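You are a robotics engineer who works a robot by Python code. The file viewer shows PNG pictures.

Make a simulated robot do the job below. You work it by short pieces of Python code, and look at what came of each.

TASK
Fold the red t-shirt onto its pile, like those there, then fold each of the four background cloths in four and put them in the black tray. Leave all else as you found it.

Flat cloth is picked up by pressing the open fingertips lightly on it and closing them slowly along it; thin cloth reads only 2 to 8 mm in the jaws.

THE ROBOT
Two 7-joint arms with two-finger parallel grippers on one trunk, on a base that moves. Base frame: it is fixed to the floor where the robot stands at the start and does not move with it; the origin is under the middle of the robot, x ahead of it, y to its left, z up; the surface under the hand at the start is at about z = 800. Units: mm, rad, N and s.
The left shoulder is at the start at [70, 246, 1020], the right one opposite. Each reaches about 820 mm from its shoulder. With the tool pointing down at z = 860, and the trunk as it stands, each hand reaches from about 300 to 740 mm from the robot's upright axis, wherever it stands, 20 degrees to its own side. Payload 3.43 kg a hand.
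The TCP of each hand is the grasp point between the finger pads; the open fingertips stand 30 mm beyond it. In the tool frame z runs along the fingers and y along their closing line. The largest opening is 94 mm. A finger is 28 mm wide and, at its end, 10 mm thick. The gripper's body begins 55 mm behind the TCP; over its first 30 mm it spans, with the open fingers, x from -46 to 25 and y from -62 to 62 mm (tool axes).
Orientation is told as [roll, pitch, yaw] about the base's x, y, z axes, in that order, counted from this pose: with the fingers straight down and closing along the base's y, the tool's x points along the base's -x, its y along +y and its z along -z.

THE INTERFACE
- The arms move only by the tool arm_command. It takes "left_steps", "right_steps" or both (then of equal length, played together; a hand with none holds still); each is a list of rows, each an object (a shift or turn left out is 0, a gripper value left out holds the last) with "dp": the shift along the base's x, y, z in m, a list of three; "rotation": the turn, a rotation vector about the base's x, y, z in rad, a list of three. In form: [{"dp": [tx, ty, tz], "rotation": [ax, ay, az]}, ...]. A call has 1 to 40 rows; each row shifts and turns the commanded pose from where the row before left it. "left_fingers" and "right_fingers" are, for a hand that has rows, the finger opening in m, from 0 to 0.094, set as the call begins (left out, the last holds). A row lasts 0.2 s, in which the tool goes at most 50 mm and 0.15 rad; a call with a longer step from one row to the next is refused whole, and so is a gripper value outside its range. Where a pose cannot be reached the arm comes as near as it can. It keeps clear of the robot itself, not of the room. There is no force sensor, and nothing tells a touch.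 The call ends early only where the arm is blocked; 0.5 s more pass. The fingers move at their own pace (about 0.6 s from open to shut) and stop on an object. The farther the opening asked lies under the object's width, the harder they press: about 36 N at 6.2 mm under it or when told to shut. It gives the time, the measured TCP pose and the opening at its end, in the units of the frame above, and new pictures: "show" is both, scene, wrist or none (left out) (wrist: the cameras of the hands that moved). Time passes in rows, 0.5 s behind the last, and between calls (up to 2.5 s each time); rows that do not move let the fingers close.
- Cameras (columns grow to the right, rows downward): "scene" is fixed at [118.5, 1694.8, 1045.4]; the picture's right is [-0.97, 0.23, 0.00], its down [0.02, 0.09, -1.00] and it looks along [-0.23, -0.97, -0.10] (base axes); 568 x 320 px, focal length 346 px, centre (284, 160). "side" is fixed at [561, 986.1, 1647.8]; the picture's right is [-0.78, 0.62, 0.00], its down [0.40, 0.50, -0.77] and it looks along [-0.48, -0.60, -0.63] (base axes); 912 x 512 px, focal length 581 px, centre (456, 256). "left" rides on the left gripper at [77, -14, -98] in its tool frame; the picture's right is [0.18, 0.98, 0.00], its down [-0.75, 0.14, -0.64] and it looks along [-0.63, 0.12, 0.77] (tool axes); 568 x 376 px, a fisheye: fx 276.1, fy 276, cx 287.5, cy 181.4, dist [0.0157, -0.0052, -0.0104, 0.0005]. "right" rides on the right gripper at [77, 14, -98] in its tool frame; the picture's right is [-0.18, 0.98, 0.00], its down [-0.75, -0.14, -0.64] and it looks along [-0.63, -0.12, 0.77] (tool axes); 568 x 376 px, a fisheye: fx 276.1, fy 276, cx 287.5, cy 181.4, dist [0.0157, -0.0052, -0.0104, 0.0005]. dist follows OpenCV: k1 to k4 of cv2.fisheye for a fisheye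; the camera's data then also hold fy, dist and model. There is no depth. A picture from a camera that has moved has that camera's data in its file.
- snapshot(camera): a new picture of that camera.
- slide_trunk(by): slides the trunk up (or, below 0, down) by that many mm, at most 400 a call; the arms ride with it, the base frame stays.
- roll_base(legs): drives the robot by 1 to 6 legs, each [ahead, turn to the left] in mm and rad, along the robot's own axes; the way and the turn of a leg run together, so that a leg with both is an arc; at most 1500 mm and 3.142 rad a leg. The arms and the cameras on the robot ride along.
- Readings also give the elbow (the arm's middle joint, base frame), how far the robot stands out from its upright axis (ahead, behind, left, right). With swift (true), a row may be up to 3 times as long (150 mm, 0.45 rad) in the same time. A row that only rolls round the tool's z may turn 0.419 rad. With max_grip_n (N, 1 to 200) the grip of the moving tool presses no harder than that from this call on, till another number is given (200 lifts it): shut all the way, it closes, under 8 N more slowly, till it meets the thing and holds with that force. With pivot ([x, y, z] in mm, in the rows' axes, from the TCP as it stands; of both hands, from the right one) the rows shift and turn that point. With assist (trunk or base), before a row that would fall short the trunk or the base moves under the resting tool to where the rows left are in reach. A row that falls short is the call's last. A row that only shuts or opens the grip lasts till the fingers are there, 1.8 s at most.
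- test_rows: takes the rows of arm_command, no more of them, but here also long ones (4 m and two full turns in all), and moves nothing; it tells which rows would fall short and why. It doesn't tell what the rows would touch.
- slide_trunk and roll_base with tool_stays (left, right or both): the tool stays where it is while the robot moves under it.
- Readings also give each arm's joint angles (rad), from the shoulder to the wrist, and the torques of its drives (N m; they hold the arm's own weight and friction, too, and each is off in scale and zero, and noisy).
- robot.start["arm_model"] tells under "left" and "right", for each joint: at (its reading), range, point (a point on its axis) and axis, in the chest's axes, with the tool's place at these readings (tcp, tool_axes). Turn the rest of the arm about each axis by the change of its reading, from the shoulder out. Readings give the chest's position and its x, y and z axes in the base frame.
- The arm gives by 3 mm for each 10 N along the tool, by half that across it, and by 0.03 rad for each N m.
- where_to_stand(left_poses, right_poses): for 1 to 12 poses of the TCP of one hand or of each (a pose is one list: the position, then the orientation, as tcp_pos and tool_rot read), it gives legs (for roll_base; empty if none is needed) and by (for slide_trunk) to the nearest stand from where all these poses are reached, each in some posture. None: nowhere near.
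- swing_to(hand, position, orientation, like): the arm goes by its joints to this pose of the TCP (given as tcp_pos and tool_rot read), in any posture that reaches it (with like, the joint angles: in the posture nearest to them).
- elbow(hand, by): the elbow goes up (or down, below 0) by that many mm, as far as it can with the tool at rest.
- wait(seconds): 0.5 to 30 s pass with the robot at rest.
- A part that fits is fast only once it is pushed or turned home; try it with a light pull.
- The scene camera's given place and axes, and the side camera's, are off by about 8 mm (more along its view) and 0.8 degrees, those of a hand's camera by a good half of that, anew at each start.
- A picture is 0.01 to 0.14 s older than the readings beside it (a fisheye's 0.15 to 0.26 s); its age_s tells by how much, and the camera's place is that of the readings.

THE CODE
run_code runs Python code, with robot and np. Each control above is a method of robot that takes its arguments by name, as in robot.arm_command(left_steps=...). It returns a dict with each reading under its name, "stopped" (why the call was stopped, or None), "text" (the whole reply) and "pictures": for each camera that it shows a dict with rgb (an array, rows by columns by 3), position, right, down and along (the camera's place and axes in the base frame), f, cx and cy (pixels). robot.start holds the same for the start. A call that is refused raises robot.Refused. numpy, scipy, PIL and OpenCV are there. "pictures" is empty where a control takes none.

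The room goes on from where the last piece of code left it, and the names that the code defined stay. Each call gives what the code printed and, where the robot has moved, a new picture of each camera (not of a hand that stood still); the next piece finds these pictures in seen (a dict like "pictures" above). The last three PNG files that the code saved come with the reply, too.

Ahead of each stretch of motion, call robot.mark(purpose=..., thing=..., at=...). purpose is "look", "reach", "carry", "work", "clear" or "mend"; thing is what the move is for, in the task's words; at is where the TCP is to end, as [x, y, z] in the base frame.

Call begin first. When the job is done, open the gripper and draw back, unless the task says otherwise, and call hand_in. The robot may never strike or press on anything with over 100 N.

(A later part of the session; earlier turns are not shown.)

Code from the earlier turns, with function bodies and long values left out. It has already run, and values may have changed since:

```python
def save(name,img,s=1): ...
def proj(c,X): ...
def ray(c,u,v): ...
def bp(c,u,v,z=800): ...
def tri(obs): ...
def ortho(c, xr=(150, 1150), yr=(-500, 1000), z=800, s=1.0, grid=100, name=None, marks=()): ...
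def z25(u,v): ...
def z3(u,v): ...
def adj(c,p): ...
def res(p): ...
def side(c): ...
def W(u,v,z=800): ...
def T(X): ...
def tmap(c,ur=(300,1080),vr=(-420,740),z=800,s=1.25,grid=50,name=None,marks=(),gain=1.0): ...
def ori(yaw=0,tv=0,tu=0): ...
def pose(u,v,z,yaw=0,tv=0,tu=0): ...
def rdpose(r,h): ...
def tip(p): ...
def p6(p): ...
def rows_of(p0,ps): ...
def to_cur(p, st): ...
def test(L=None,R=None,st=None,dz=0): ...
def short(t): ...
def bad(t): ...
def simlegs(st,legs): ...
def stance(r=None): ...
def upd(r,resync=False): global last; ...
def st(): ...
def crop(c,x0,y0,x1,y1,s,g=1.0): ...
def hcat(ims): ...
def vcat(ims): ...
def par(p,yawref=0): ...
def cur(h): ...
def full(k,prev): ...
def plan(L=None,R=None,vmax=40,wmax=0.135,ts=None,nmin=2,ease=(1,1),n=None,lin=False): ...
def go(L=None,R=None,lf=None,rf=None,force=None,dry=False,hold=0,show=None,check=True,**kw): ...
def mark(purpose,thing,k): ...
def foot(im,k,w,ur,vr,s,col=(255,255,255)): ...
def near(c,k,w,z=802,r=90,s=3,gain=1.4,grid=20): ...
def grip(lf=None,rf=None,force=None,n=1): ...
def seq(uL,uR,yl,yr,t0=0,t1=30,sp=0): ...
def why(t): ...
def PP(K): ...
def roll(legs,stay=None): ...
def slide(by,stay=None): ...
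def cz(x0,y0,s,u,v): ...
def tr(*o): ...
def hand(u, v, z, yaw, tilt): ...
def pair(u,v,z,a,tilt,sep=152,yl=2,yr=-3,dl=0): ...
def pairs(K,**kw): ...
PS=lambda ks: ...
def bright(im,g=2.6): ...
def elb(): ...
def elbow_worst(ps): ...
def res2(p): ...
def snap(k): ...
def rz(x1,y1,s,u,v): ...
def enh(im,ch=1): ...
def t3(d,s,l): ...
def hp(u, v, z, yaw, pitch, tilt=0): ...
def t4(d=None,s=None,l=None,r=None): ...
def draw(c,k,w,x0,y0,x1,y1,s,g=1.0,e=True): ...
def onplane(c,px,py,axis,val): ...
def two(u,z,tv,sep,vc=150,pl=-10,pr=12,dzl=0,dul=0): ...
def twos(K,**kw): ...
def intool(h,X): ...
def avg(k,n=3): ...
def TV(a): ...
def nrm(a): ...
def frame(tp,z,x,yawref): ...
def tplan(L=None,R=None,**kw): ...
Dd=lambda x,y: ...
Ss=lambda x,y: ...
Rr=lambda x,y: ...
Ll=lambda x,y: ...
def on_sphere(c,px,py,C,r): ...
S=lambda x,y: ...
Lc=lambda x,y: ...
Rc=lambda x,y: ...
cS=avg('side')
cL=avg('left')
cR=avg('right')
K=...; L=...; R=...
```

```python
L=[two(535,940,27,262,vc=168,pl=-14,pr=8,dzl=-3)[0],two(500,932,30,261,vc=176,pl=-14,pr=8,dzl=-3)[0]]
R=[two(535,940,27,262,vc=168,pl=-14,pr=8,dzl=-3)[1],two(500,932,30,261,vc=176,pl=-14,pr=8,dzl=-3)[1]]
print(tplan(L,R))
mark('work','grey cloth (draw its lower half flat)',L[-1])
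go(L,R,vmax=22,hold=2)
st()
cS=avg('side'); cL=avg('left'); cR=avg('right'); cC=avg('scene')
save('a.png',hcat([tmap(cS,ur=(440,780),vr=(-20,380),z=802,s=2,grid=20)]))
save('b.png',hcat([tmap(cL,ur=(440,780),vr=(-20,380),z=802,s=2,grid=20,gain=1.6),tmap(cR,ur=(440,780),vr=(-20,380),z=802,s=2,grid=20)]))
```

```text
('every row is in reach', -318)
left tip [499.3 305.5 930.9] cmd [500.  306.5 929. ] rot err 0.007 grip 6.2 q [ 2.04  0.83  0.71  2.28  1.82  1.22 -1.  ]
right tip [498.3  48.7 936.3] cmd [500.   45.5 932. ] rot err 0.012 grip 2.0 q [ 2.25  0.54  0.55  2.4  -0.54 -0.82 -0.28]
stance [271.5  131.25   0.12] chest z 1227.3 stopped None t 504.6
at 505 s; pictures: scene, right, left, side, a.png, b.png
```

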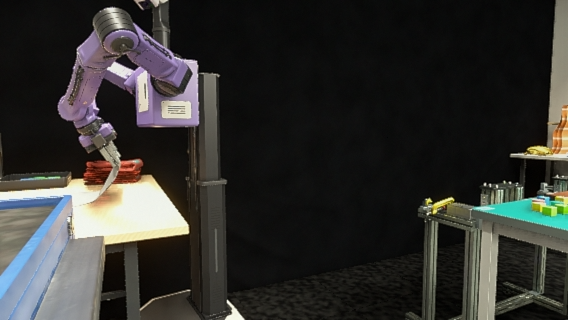

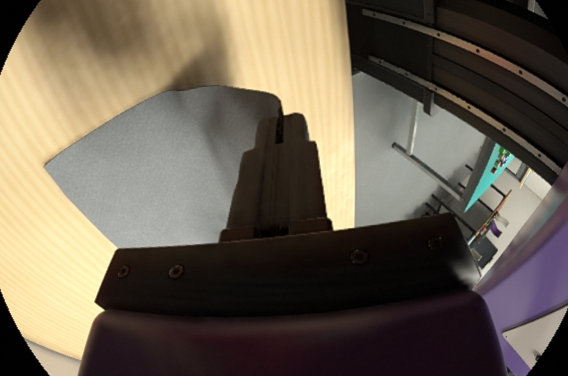

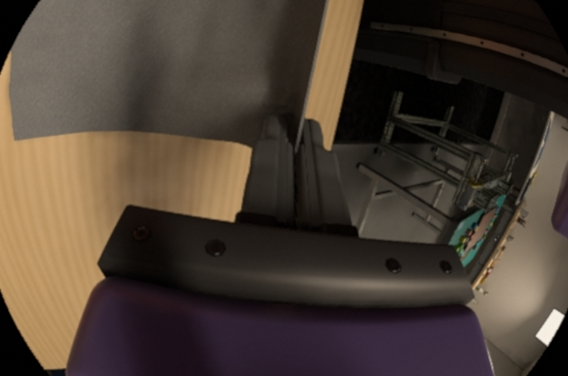

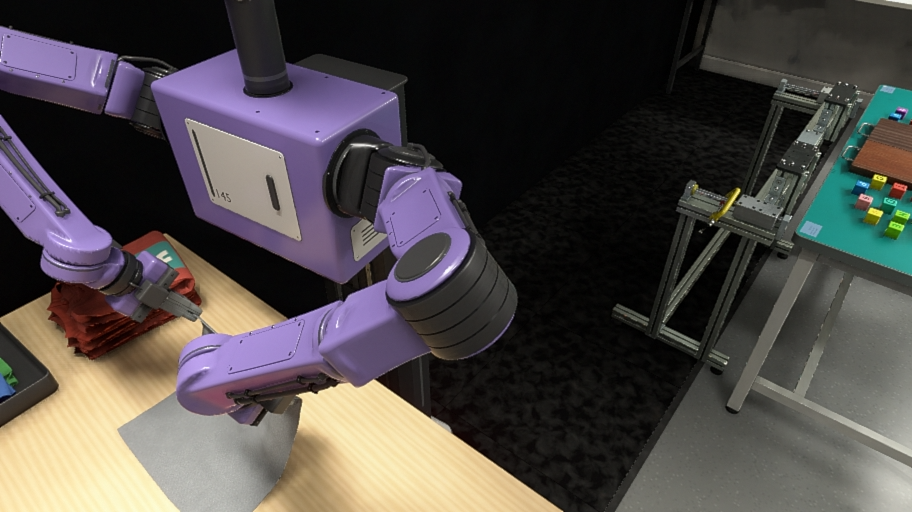

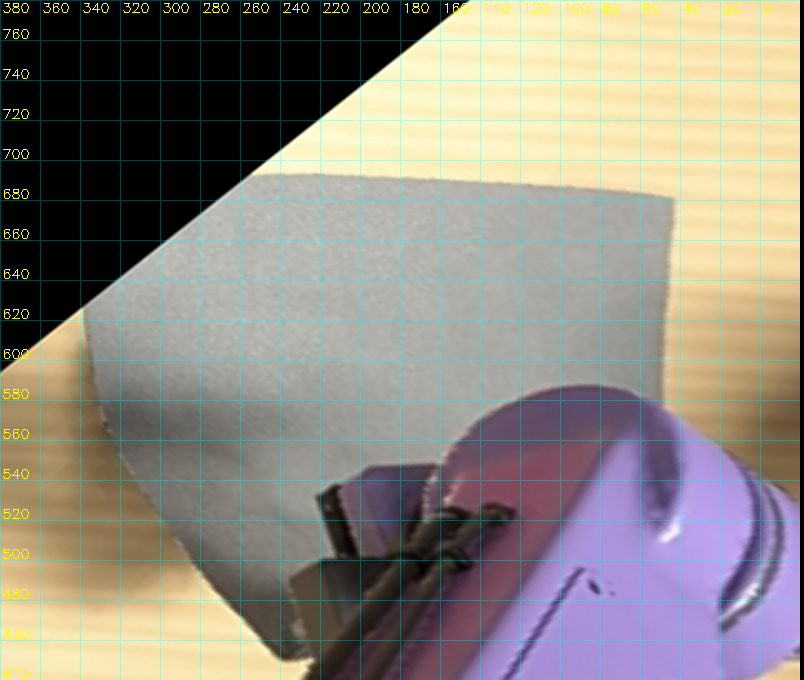

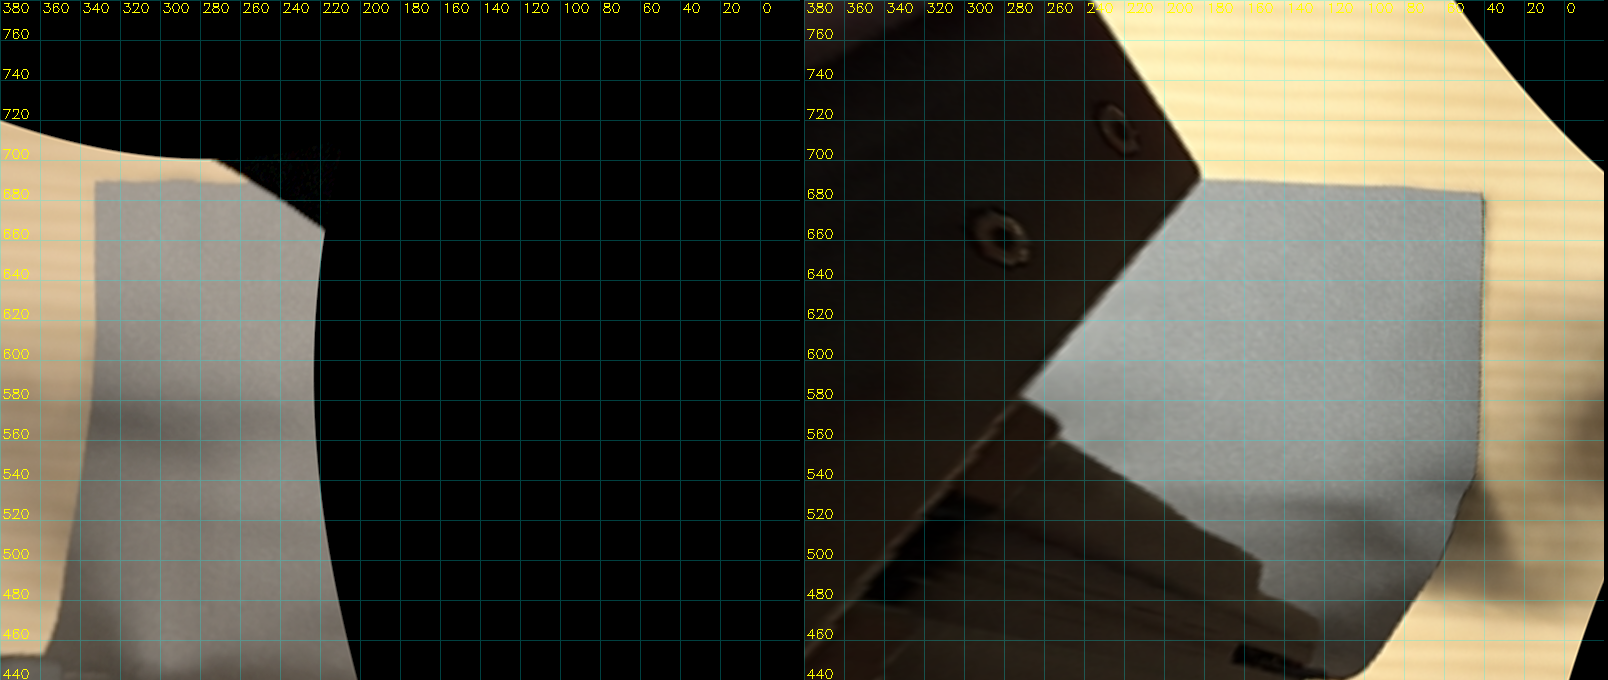

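```python
ks=[two(541,914,31,258,vc=180,pl=-14,pr=8,dzl=-2,dul=1),two(598,868,35,257,vc=183,pl=-14,pr=8,dzl=-1,dul=2),two(666,816,39,256,vc=184,pl=-14,pr=8,dzl=0,dul=3)]
L=[k[0] for k in ks]; R=[k[1] for k in ks]
print(tplan(L,R))
mark('work','grey cloth (first fold)',L[-1])
go(L,R,vmax=30,hold=1)
st()
cS=avg('side'); cL=avg('left'); cR=avg('right'); cC=avg('scene')
save('a.png',hcat([tmap(cS,ur=(480,740),vr=(-20,380),z=804,s=2,grid=20)]))
save('b.png',hcat([tmap(cL,ur=(480,740),vr=(-20,380),z=804,s=2,grid=20,gain=1.6),tmap(cR,ur=(480,740),vr=(-20,380),z=804,s=2,grid=20)]))
```

```text
('every row is in reach', -311)
left tip [668.3 310.5 820.6] cmd [669. 312. 816.] rot err 0.005 grip 5.9 q [ 1.53  0.34  0.82  1.19  2.    1.6  -1.62]
right tip [664.6  57.4 818.4] cmd [666.  56. 816.] rot err 0.006 grip 2.0 q [ 1.64  0.37  0.7   1.42 -0.2  -1.33 -0.57]
stance [271.5  131.25   0.12] chest z 1229.9 stopped None t 507.1
at 507 s; pictures: scene, right, left, side, a.png, b.png
```

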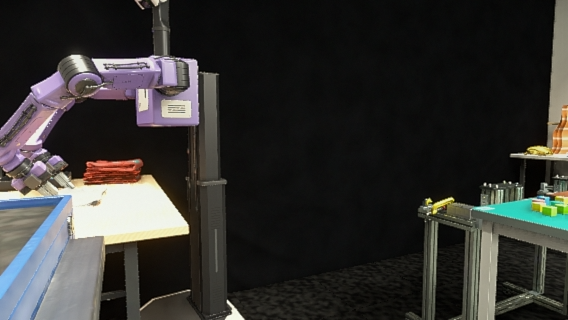

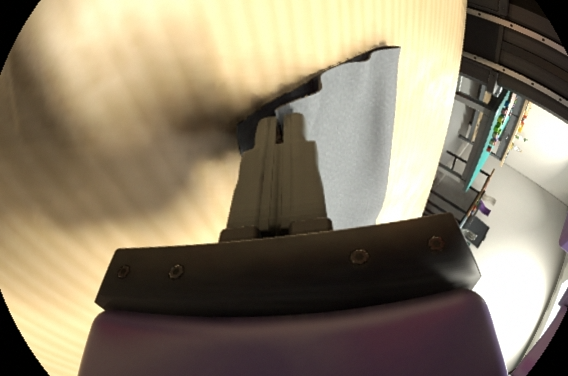

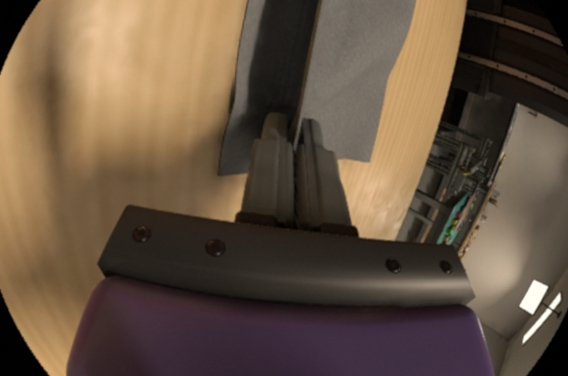

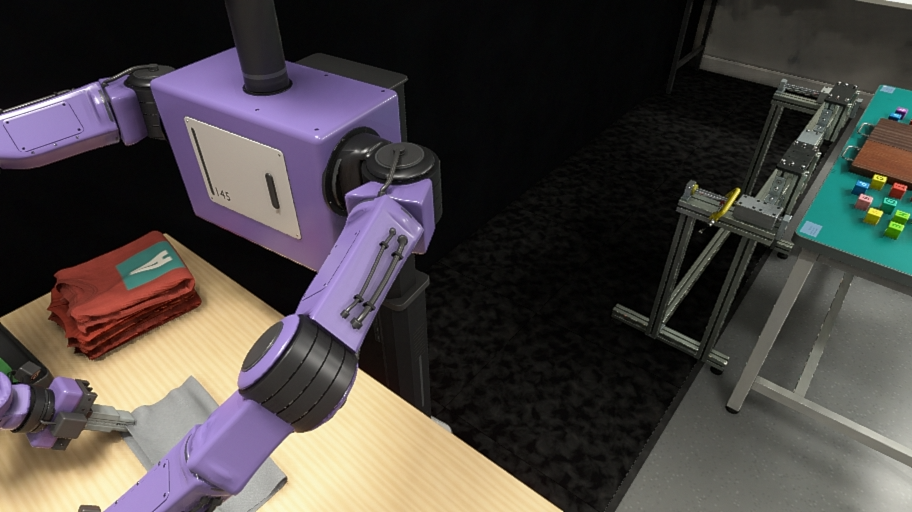

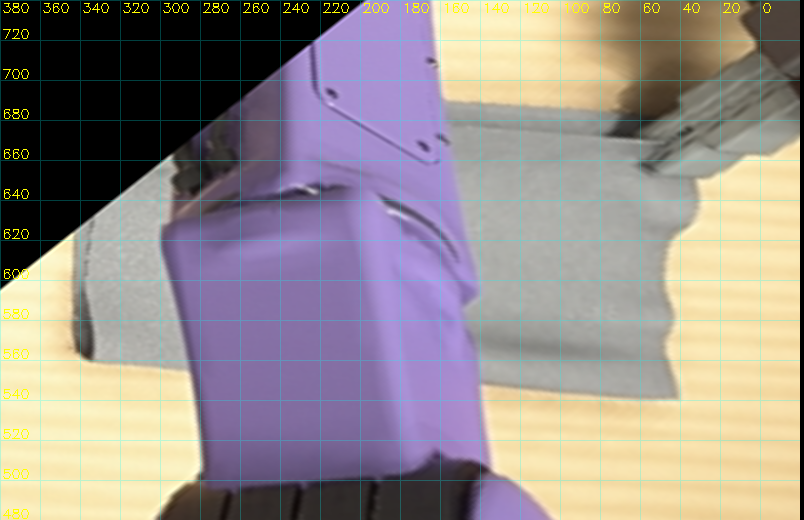

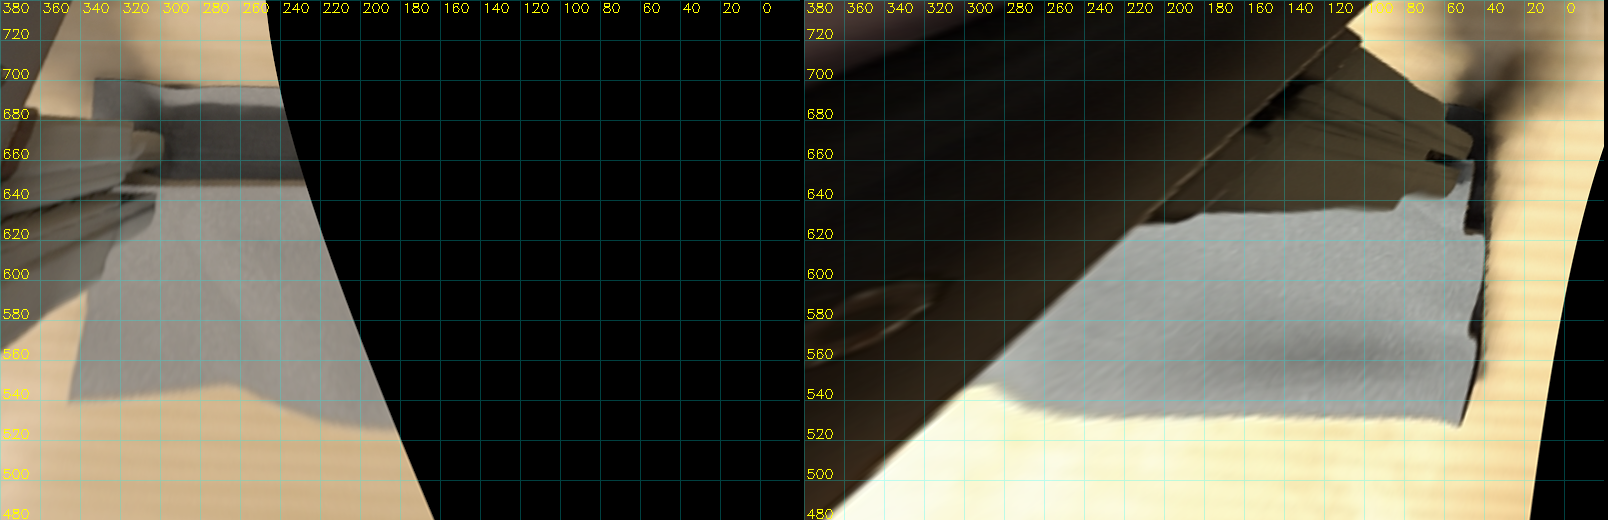

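```python
kw=dict(vc=184,pl=-14,pr=8)
l,r=two(669,815,39,256,dzl=-2,dul=11,**kw)
mark('work','grey cloth (first fold)',l)
go([l],[r],vmax=12)
grip(16,16)
ks=[two(682,826,36,260,dul=11,**kw),two(695,862,24,266,dul=11,**kw)]
L=[k[0] for k in ks]+[hp(730,400,950,70,-8)]
R=[k[1] for k in ks]+[hp(665,130,900,35,0,6)]
print(tplan(L,R))
```

```text
('every row is in reach', -264)
at 509 s; pictures: scene, right, left, side
```

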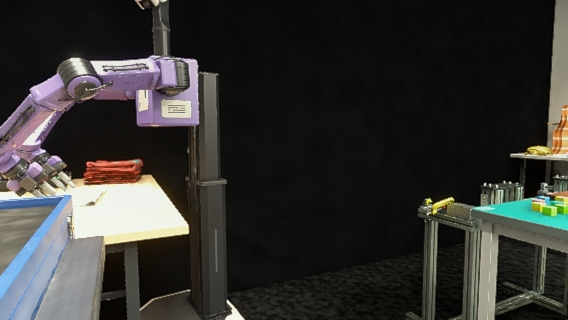

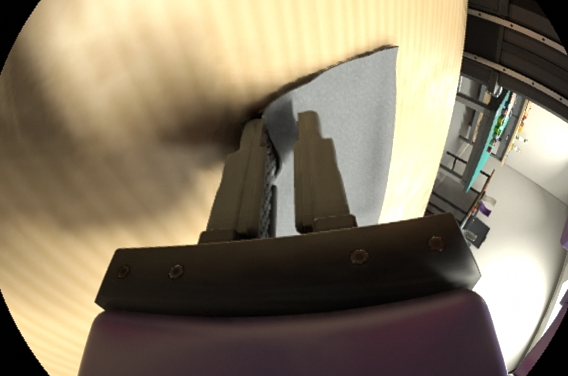

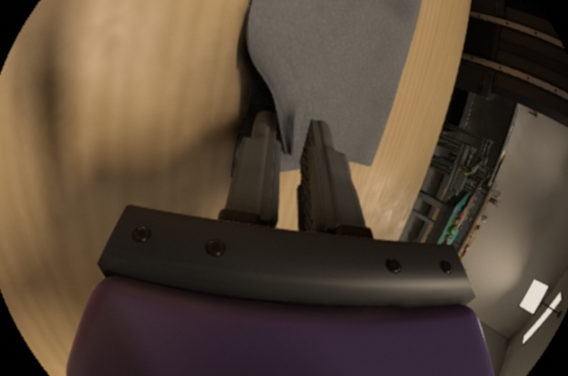

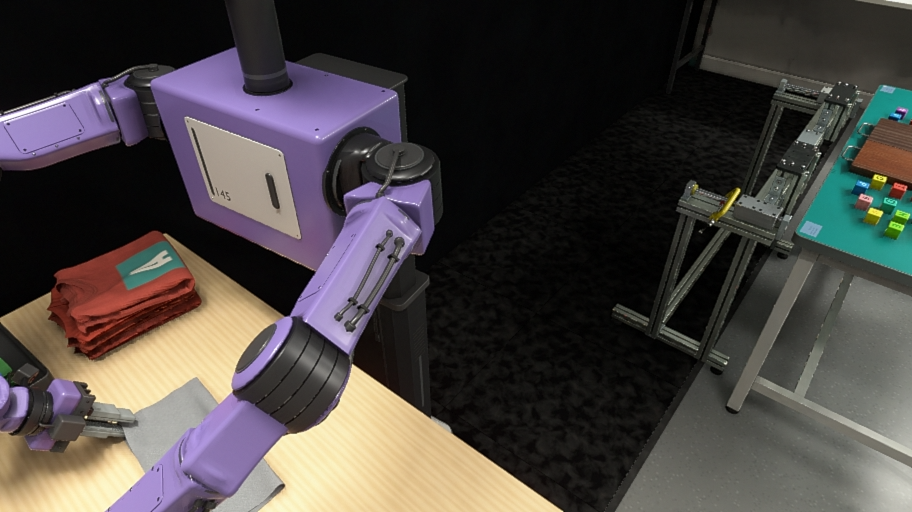

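```python
L=[k[0] for k in ks]; R=[k[1] for k in ks]
mark('clear','grey cloth',L[-1])
go(L,R,vmax=30)
L2=[hp(725,390,950,70,-8,8),hp(720,470,1080,35,0,0)]
R2=[hp(672,120,895,45,3,8),hp(625,186,868,0,0)]
print(tplan(L2,R2))
mark('reach','middle of the grey strip',R2[-1])
go(L2,R2,rf=88)
st()
cS=avg('side'); cL=avg('left'); cR=avg('right'); cC=avg('scene')
save('a.png',hcat([tmap(cS,ur=(480,760),vr=(-20,380),z=804,s=2,grid=20),tmap(cR,ur=(480,760),vr=(-20,380),z=804,s=2,grid=20)]))
save('b.png',crop(cL,0,0,568,376,2,1.5))
```

```text
('every row is in reach', -256)
left tip [ 720.6  468.8 1084. ] cmd [ 720.  470. 1080.] rot err 0.006 grip 16.5 q [ 2.48  0.89  0.67  1.84  1.58  1.6  -2.48]
right tip [624.1 189.  870.6] cmd [625. 186. 868.] rot err 0.005 grip 87.8 q [ 2.01 -0.03  0.8   1.9  -1.05 -0.86  1.96]
stance [271.5  131.25   0.12] chest z 1227.3 stopped None t 514.2
at 514 s; pictures: scene, right, left, side, a.png, b.png
```

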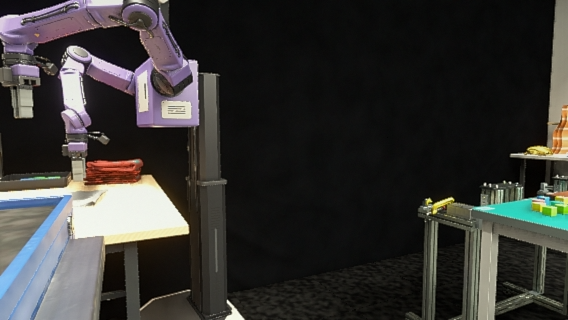

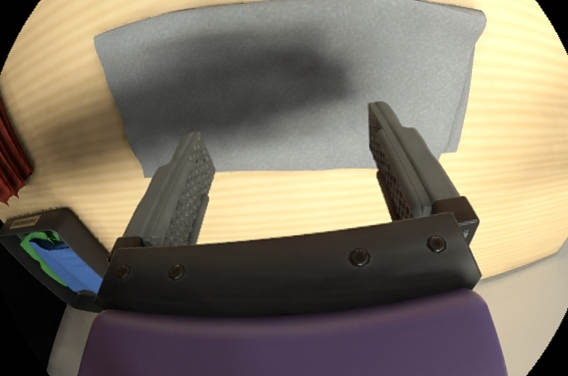

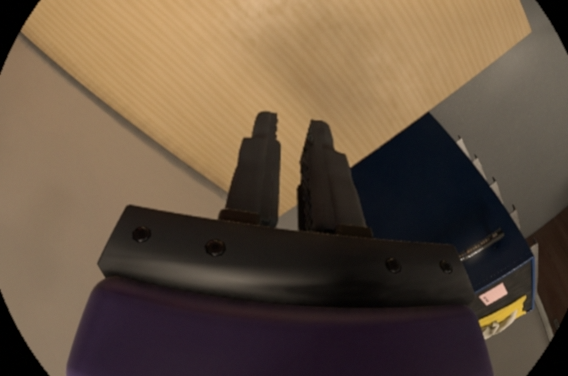

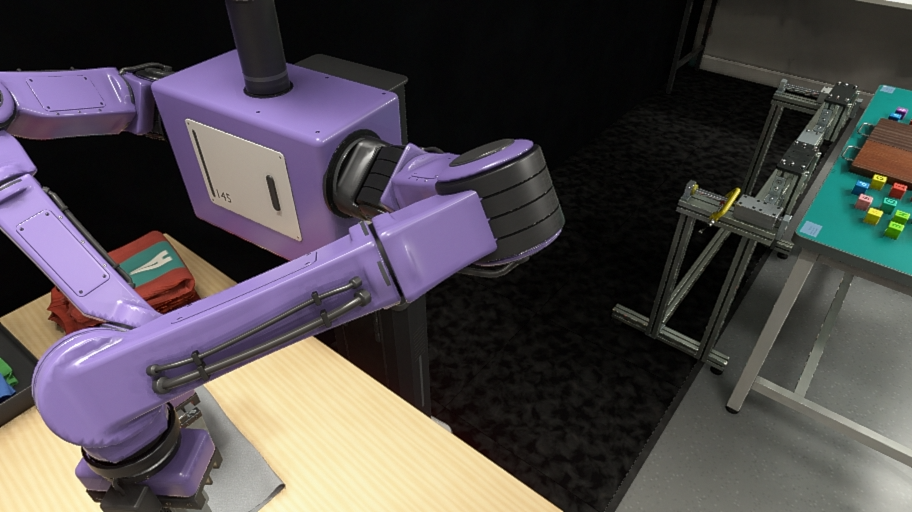

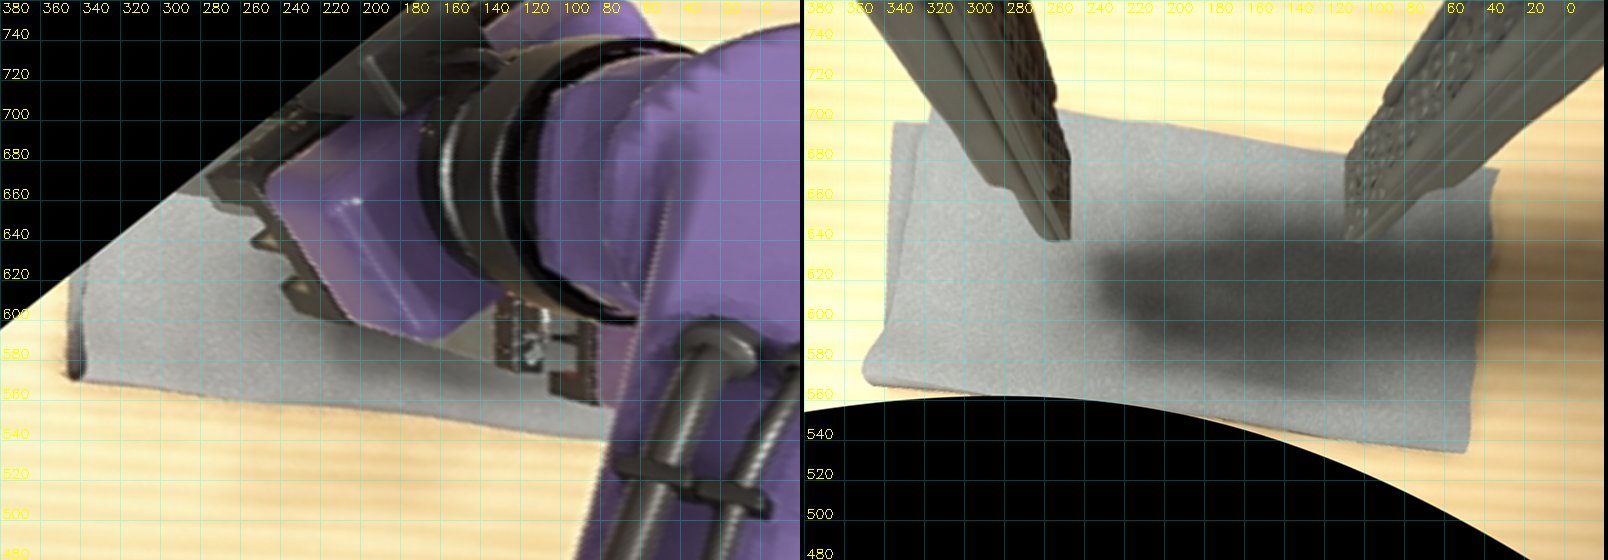

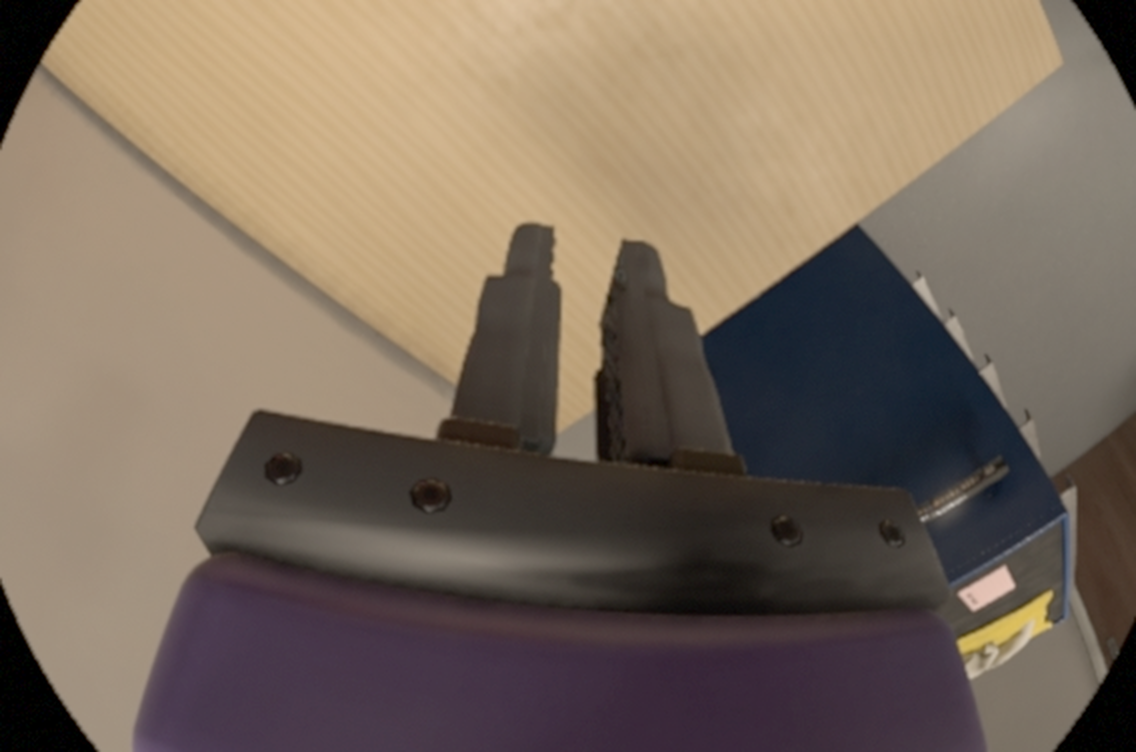

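```python
R=[hp(625,186,798,-6,0)]
print(tplan(None,R))
mark('reach','middle of the grey strip',R[-1])
go(None,R,vmax=25)
st()
mark('work','grey cloth (pinch the middle for the second fold)',R[-1])
grip(None,0,7.5)
st()
cR=avg('right')
save('a.png',crop(cR,60,0,500,260,2.5,1.3))
```

```text
('every row is in reach', -148)
left tip [ 720.   468.6 1084.1] cmd [ 720.  470. 1080.] rot err 0.003 grip 16.5 q [ 2.48  0.89  0.67  1.84  1.58  1.59 -2.48]
right tip [625.2 189.7 802. ] cmd [625. 186. 798.] rot err 0.004 grip 87.8 q [ 1.86 -0.13  0.68  1.77 -1.17 -0.74  2.07]
stance [271.5  131.25   0.12] chest z 1229.6 stopped None t 515.4
left tip [ 719.9  469.9 1085.2] cmd [ 720.  470. 1080.] rot err 0.003 grip 16.5 q [ 2.48  0.89  0.67  1.84  1.58  1.59 -2.48]
right tip [625.1 189.9 802. ] cmd [625. 186. 798.] rot err 0.006 grip 14.1 q [ 1.87 -0.14  0.68  1.78 -1.16 -0.72  2.08]
stance [271.5  131.25   0.12] chest z 1229.5 stopped None t 521.4
at 521 s; pictures: scene, right, side, a.png
```

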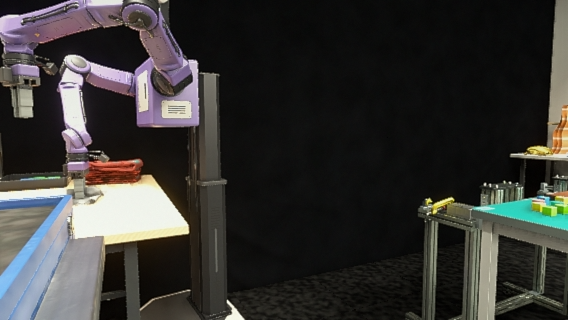

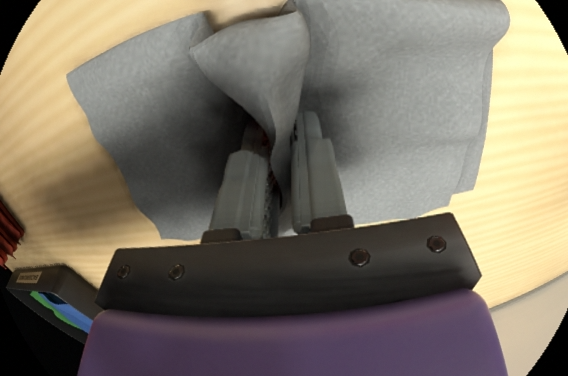

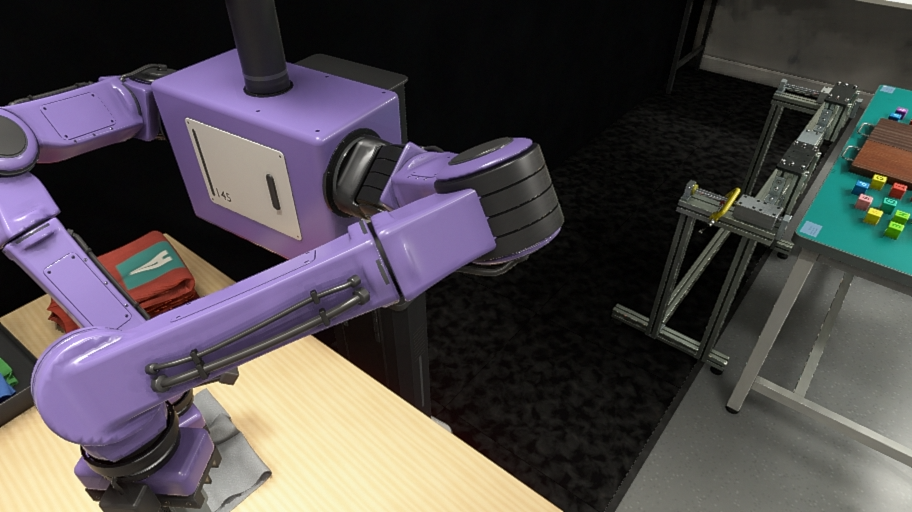

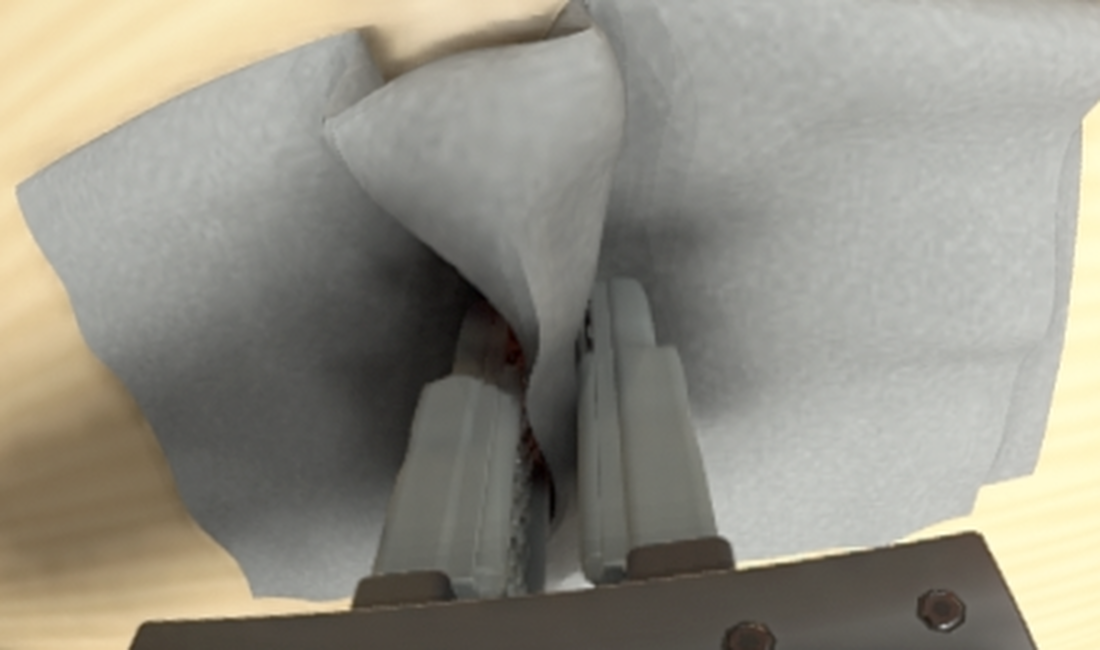

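```python
grip(None,0,40,n=3)
st()
R=[hp(628,184,860,-6,0),hp(670,160,935,-4,0),hp(745,110,952,0,0)]
print(tplan(None,R))
mark('carry','grey cloth (folded in four)',R[-1])
go(None,R,vmax=28,hold=2)
st()
cS=avg('side'); cR=avg('right'); cC=avg('scene'); cL=avg('left')
save('a.png',hcat([crop(cC,0,120,100,220,7,1.0),crop(cR,160,20,420,280,2.693,1.4)]))
```

```text
left tip [ 719.9  470.  1085.3] cmd [ 720.  470. 1080.] rot err 0.003 grip 16.5 q [ 2.48  0.89  0.67  1.84  1.58  1.59 -2.48]
right tip [625.4 189.6 802. ] cmd [625. 186. 798.] rot err 0.007 grip 6.6 q [ 1.86 -0.13  0.69  1.78 -1.18 -0.74  2.09]
stance [271.5  131.25   0.12] chest z 1229.5 stopped None t 522.5
('every row is in reach', -207)
left tip [ 720.2  470.9 1083.7] cmd [ 720.  470. 1080.] rot err 0.003 grip 16.5 q [ 2.48  0.89  0.67  1.84  1.58  1.59 -2.48]
right tip [744.6 112.5 954.3] cmd [745. 110. 952.] rot err 0.004 grip 6.6 q [ 2.1   0.33  0.82  1.79 -0.81 -1.14  1.55]
stance [271.5  131.25   0.12] chest z 1228.7 stopped None t 525.5
at 526 s; pictures: scene, right, side, a.png
```

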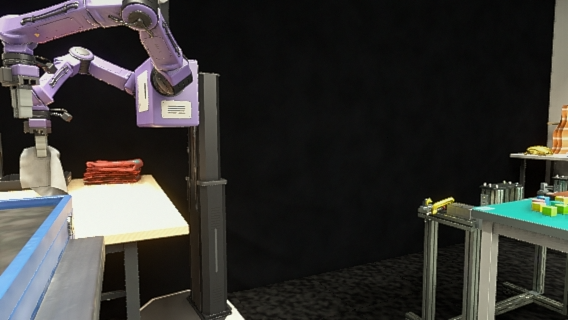

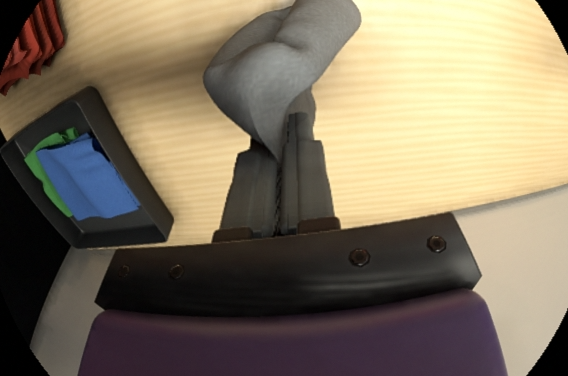

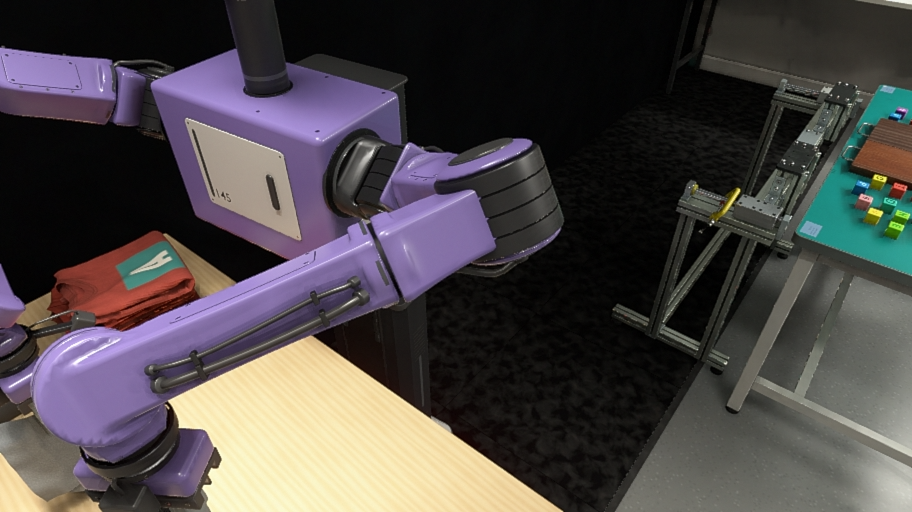

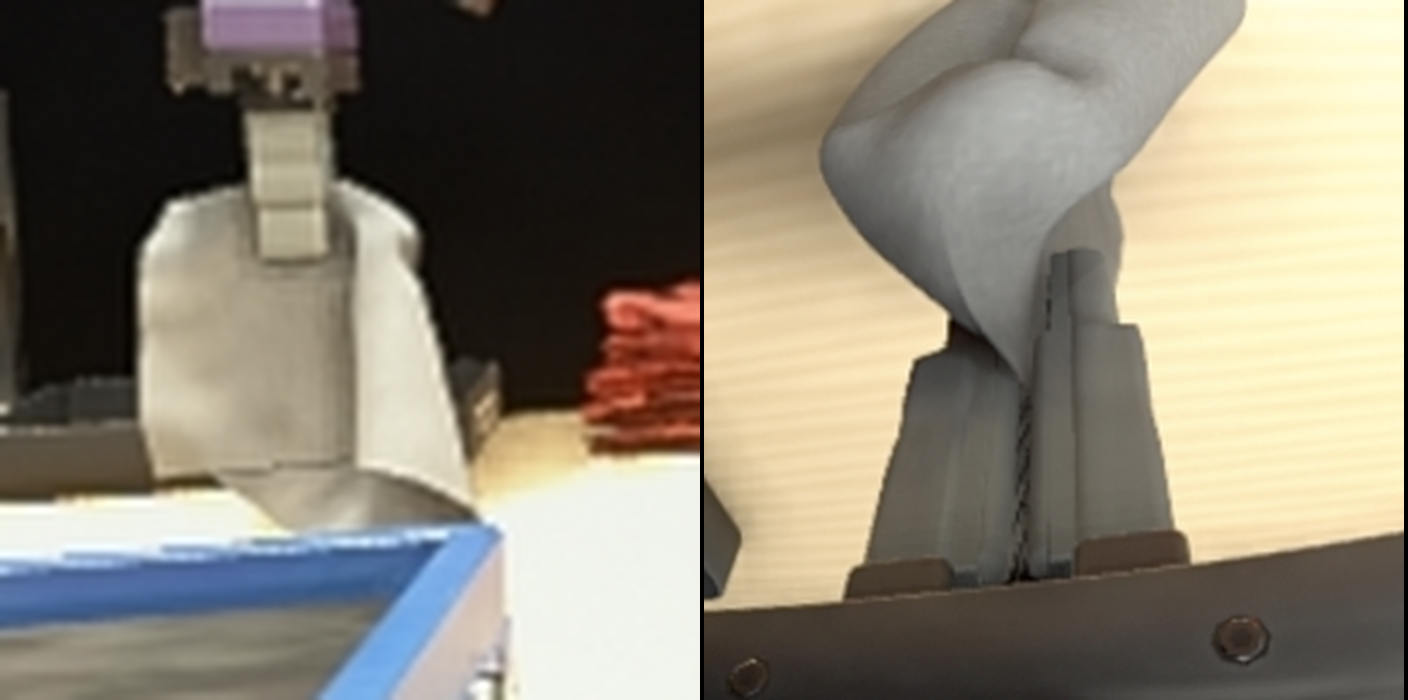

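```python
cS=avg('side',5); cC=avg('scene',6); cR=avg('right',4)
save('a.png',hcat([crop(cC,10,140,80,205,12,0.9),crop(cS,0,390,122,512,6.394,1.3)]))
save('b.png',crop(cR,180,0,400,170,5,1.4))
for p in [(470,510),(357,470),(160,470),(220,478),(290,528)]:
    print(p,np.round(onplane(cC,*cz(0,120,7,*p),1,125)),np.round(onplane(cC,*cz(0,120,7,*p),2,800)))
```

```text
(470, 510) [672. 125. 814.] [683.  32. 800.]
(357, 470) [720. 125. 840.] [ 764. -163.  800.]
(160, 470) [804. 125. 846.] [ 876. -220.  800.]
(220, 478) [779. 125. 840.] [ 835. -166.  800.]
(290, 528) [751. 125. 812.] [764.  50. 800.]
at 526 s; pictures: a.png, b.png
```

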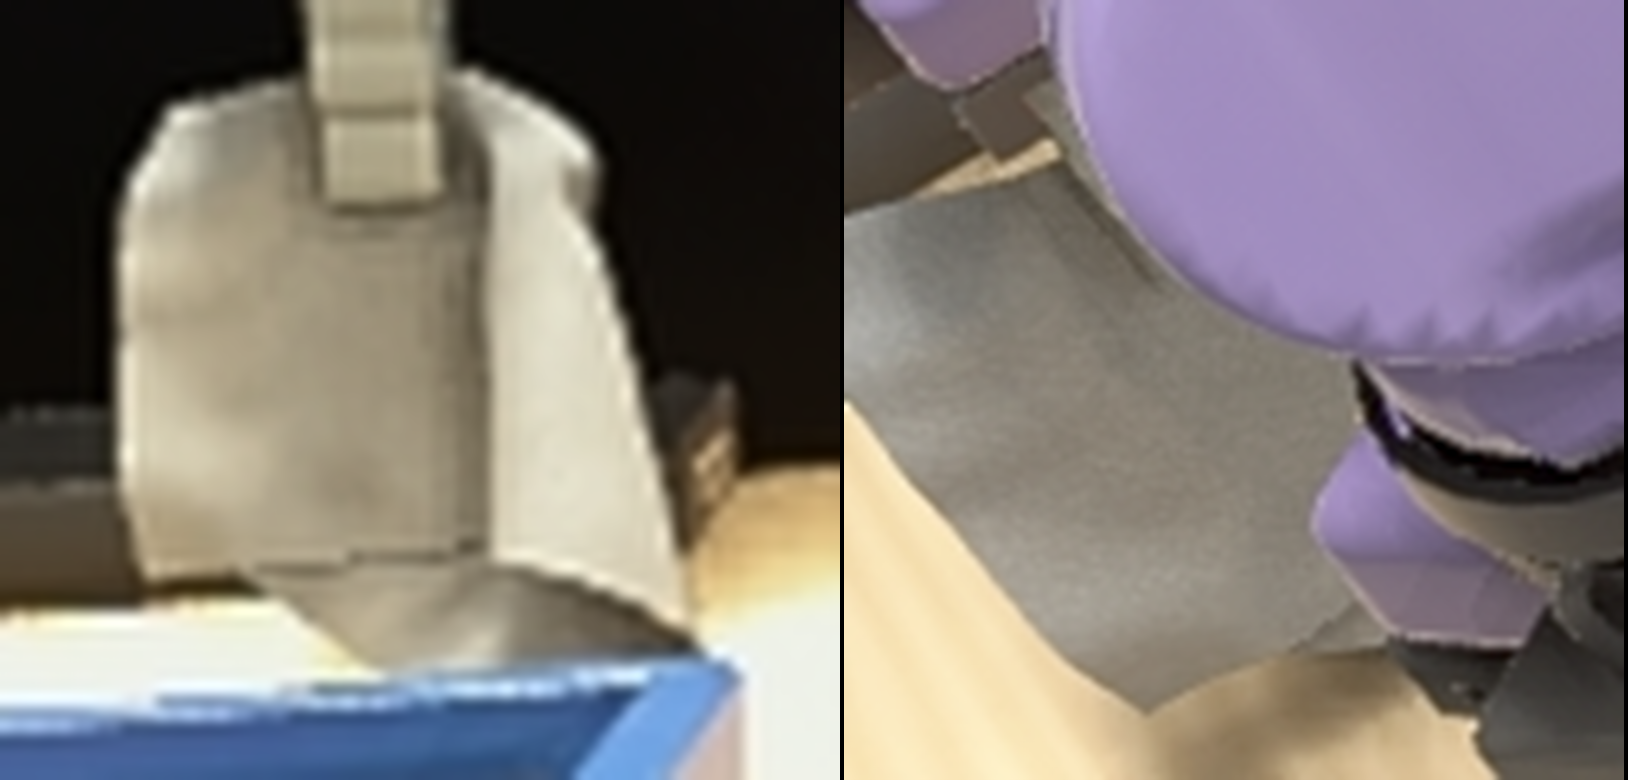

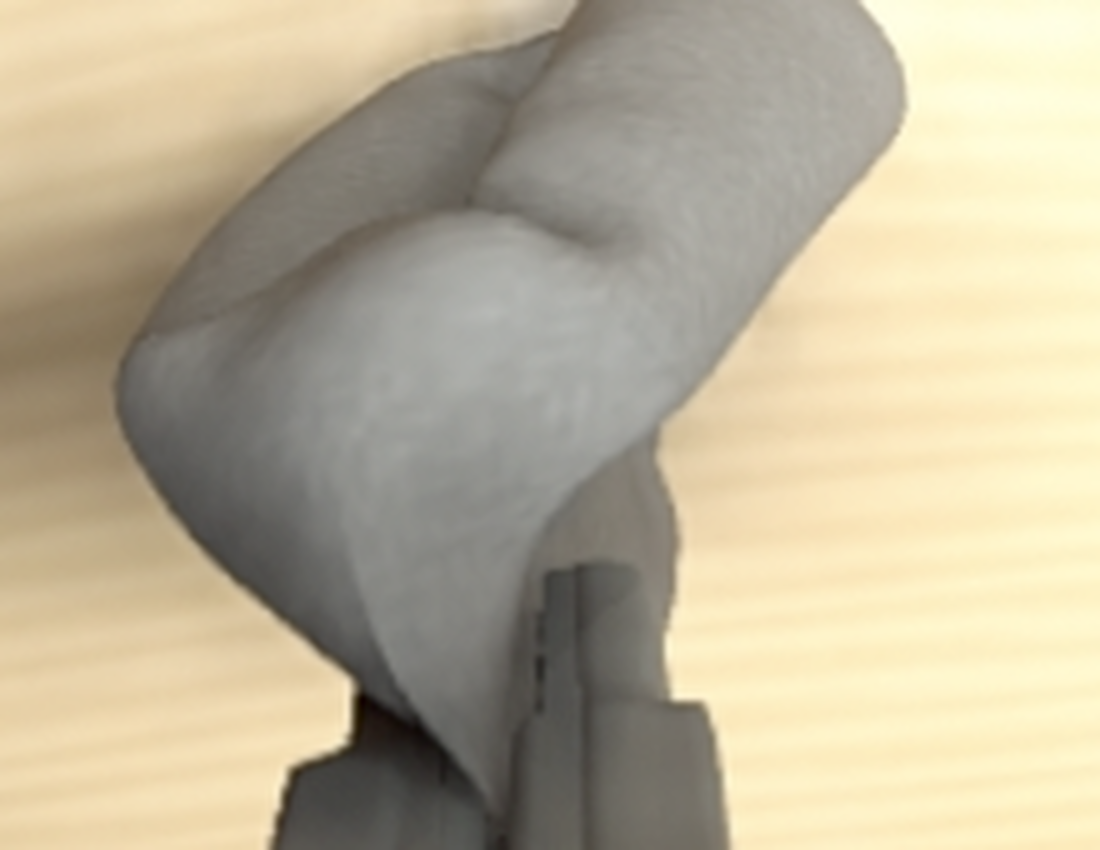

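```python
R=[hp(790,45,985,0,0)]
print(tplan(None,R))
go(None,R,vmax=25,hold=3)
st()
cS=avg('side',3); cC=avg('scene',6); cR=avg('right',4)
save('a.png',hcat([crop(cC,0,130,70,200,12,0.9),crop(cR,170,0,400,230,3.653,1.4)]))
```

```text
('every row is in reach', -245)
left tip [ 720.1  471.3 1083.7] cmd [ 720.  470. 1080.] rot err 0.003 grip 16.5 q [ 2.48  0.89  0.67  1.84  1.58  1.6  -2.48]
right tip [789.5  48.3 988.3] cmd [790.  45. 985.] rot err 0.002 grip 6.6 q [ 2.14  0.51  0.81  1.75 -0.75 -1.28  1.4 ]
stance [271.5  131.25   0.12] chest z 1225.7 stopped None t 528.1
at 529 s; pictures: scene, right, side, a.png
```

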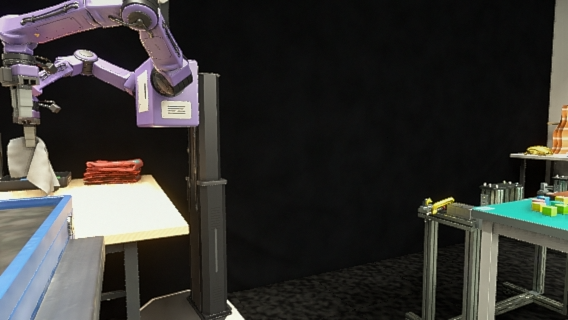

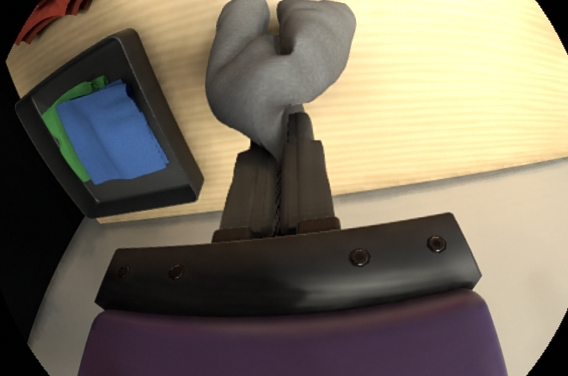

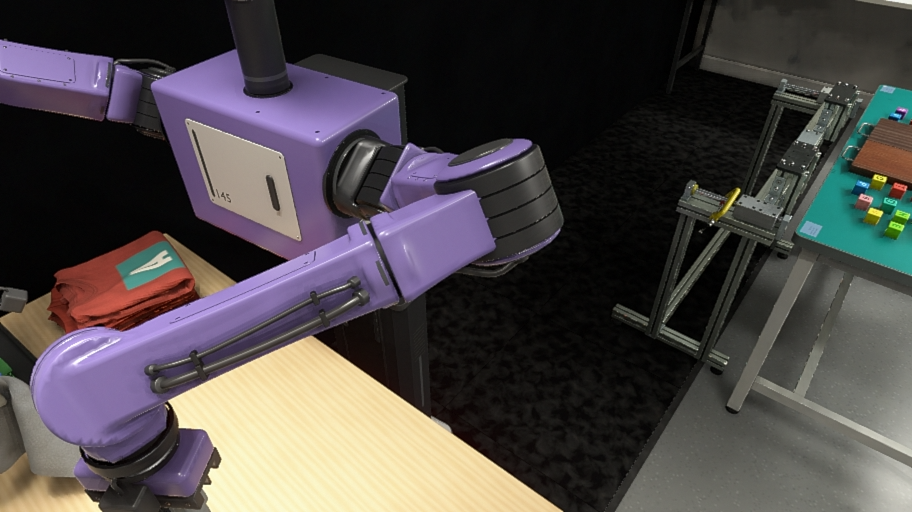

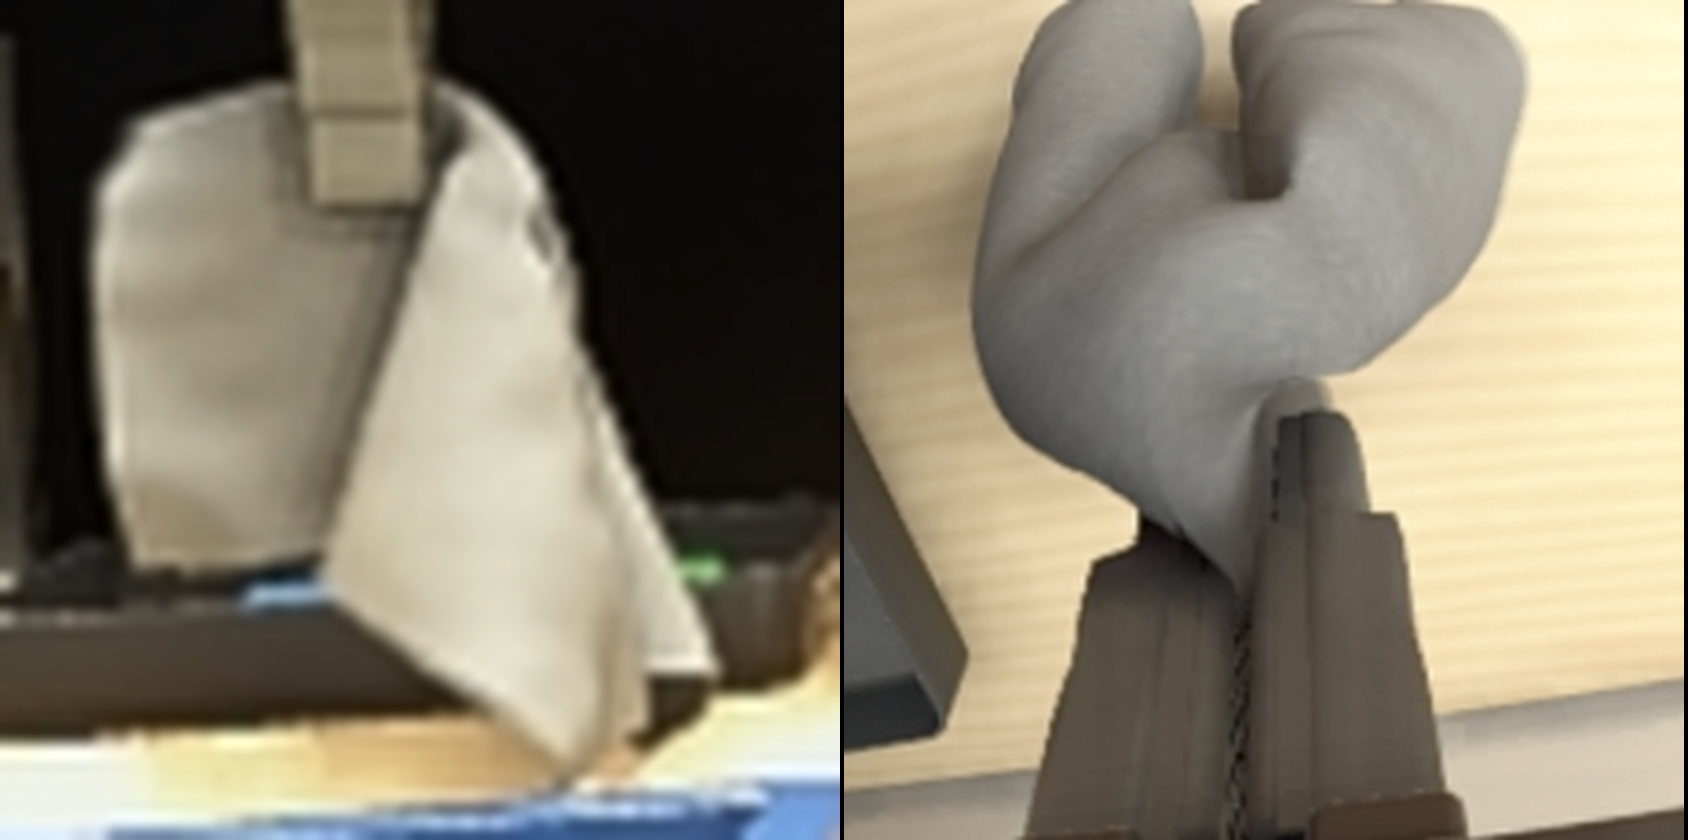

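```python
cS=avg('side',5); cC=avg('scene',6); cR=avg('right',4)
save('a.png',hcat([crop(cC,0,130,70,200,12,0.9),crop(cS,0,360,122,482,6.886,1.4)]))
for p in [(565,780),(715,672),(640,730),(330,590),(135,565),(365,205)]:
    print(p,np.round(onplane(cC,*cz(0,130,12,*p),1,50)),np.round(onplane(cC,*cz(0,130,12,*p),1,100)))
st()
```

```text
(565, 780) [746.  50. 800.] [738. 100. 808.]
(715, 672) [704.  50. 832.] [697. 100. 839.]
(640, 730) [725.  50. 815.] [718. 100. 822.]
(330, 590) [804.  50. 865.] [794. 100. 871.]
(135, 565) [852.  50. 876.] [840. 100. 881.]
(365, 205) [788.  50. 984.] [778. 100. 986.]
left tip [ 720.1  471.3 1083.7] cmd [ 720.  470. 1080.] rot err 0.003 grip 16.5 q [ 2.48  0.89  0.67  1.84  1.58  1.6  -2.48]
right tip [789.5  48.3 988.3] cmd [790.  45. 985.] rot err 0.002 grip 6.6 q [ 2.14  0.51  0.81  1.75 -0.75 -1.28  1.4 ]
stance [271.5  131.25   0.12] chest z 1225.7 stopped None t 528.1
at 530 s; pictures: a.png
```

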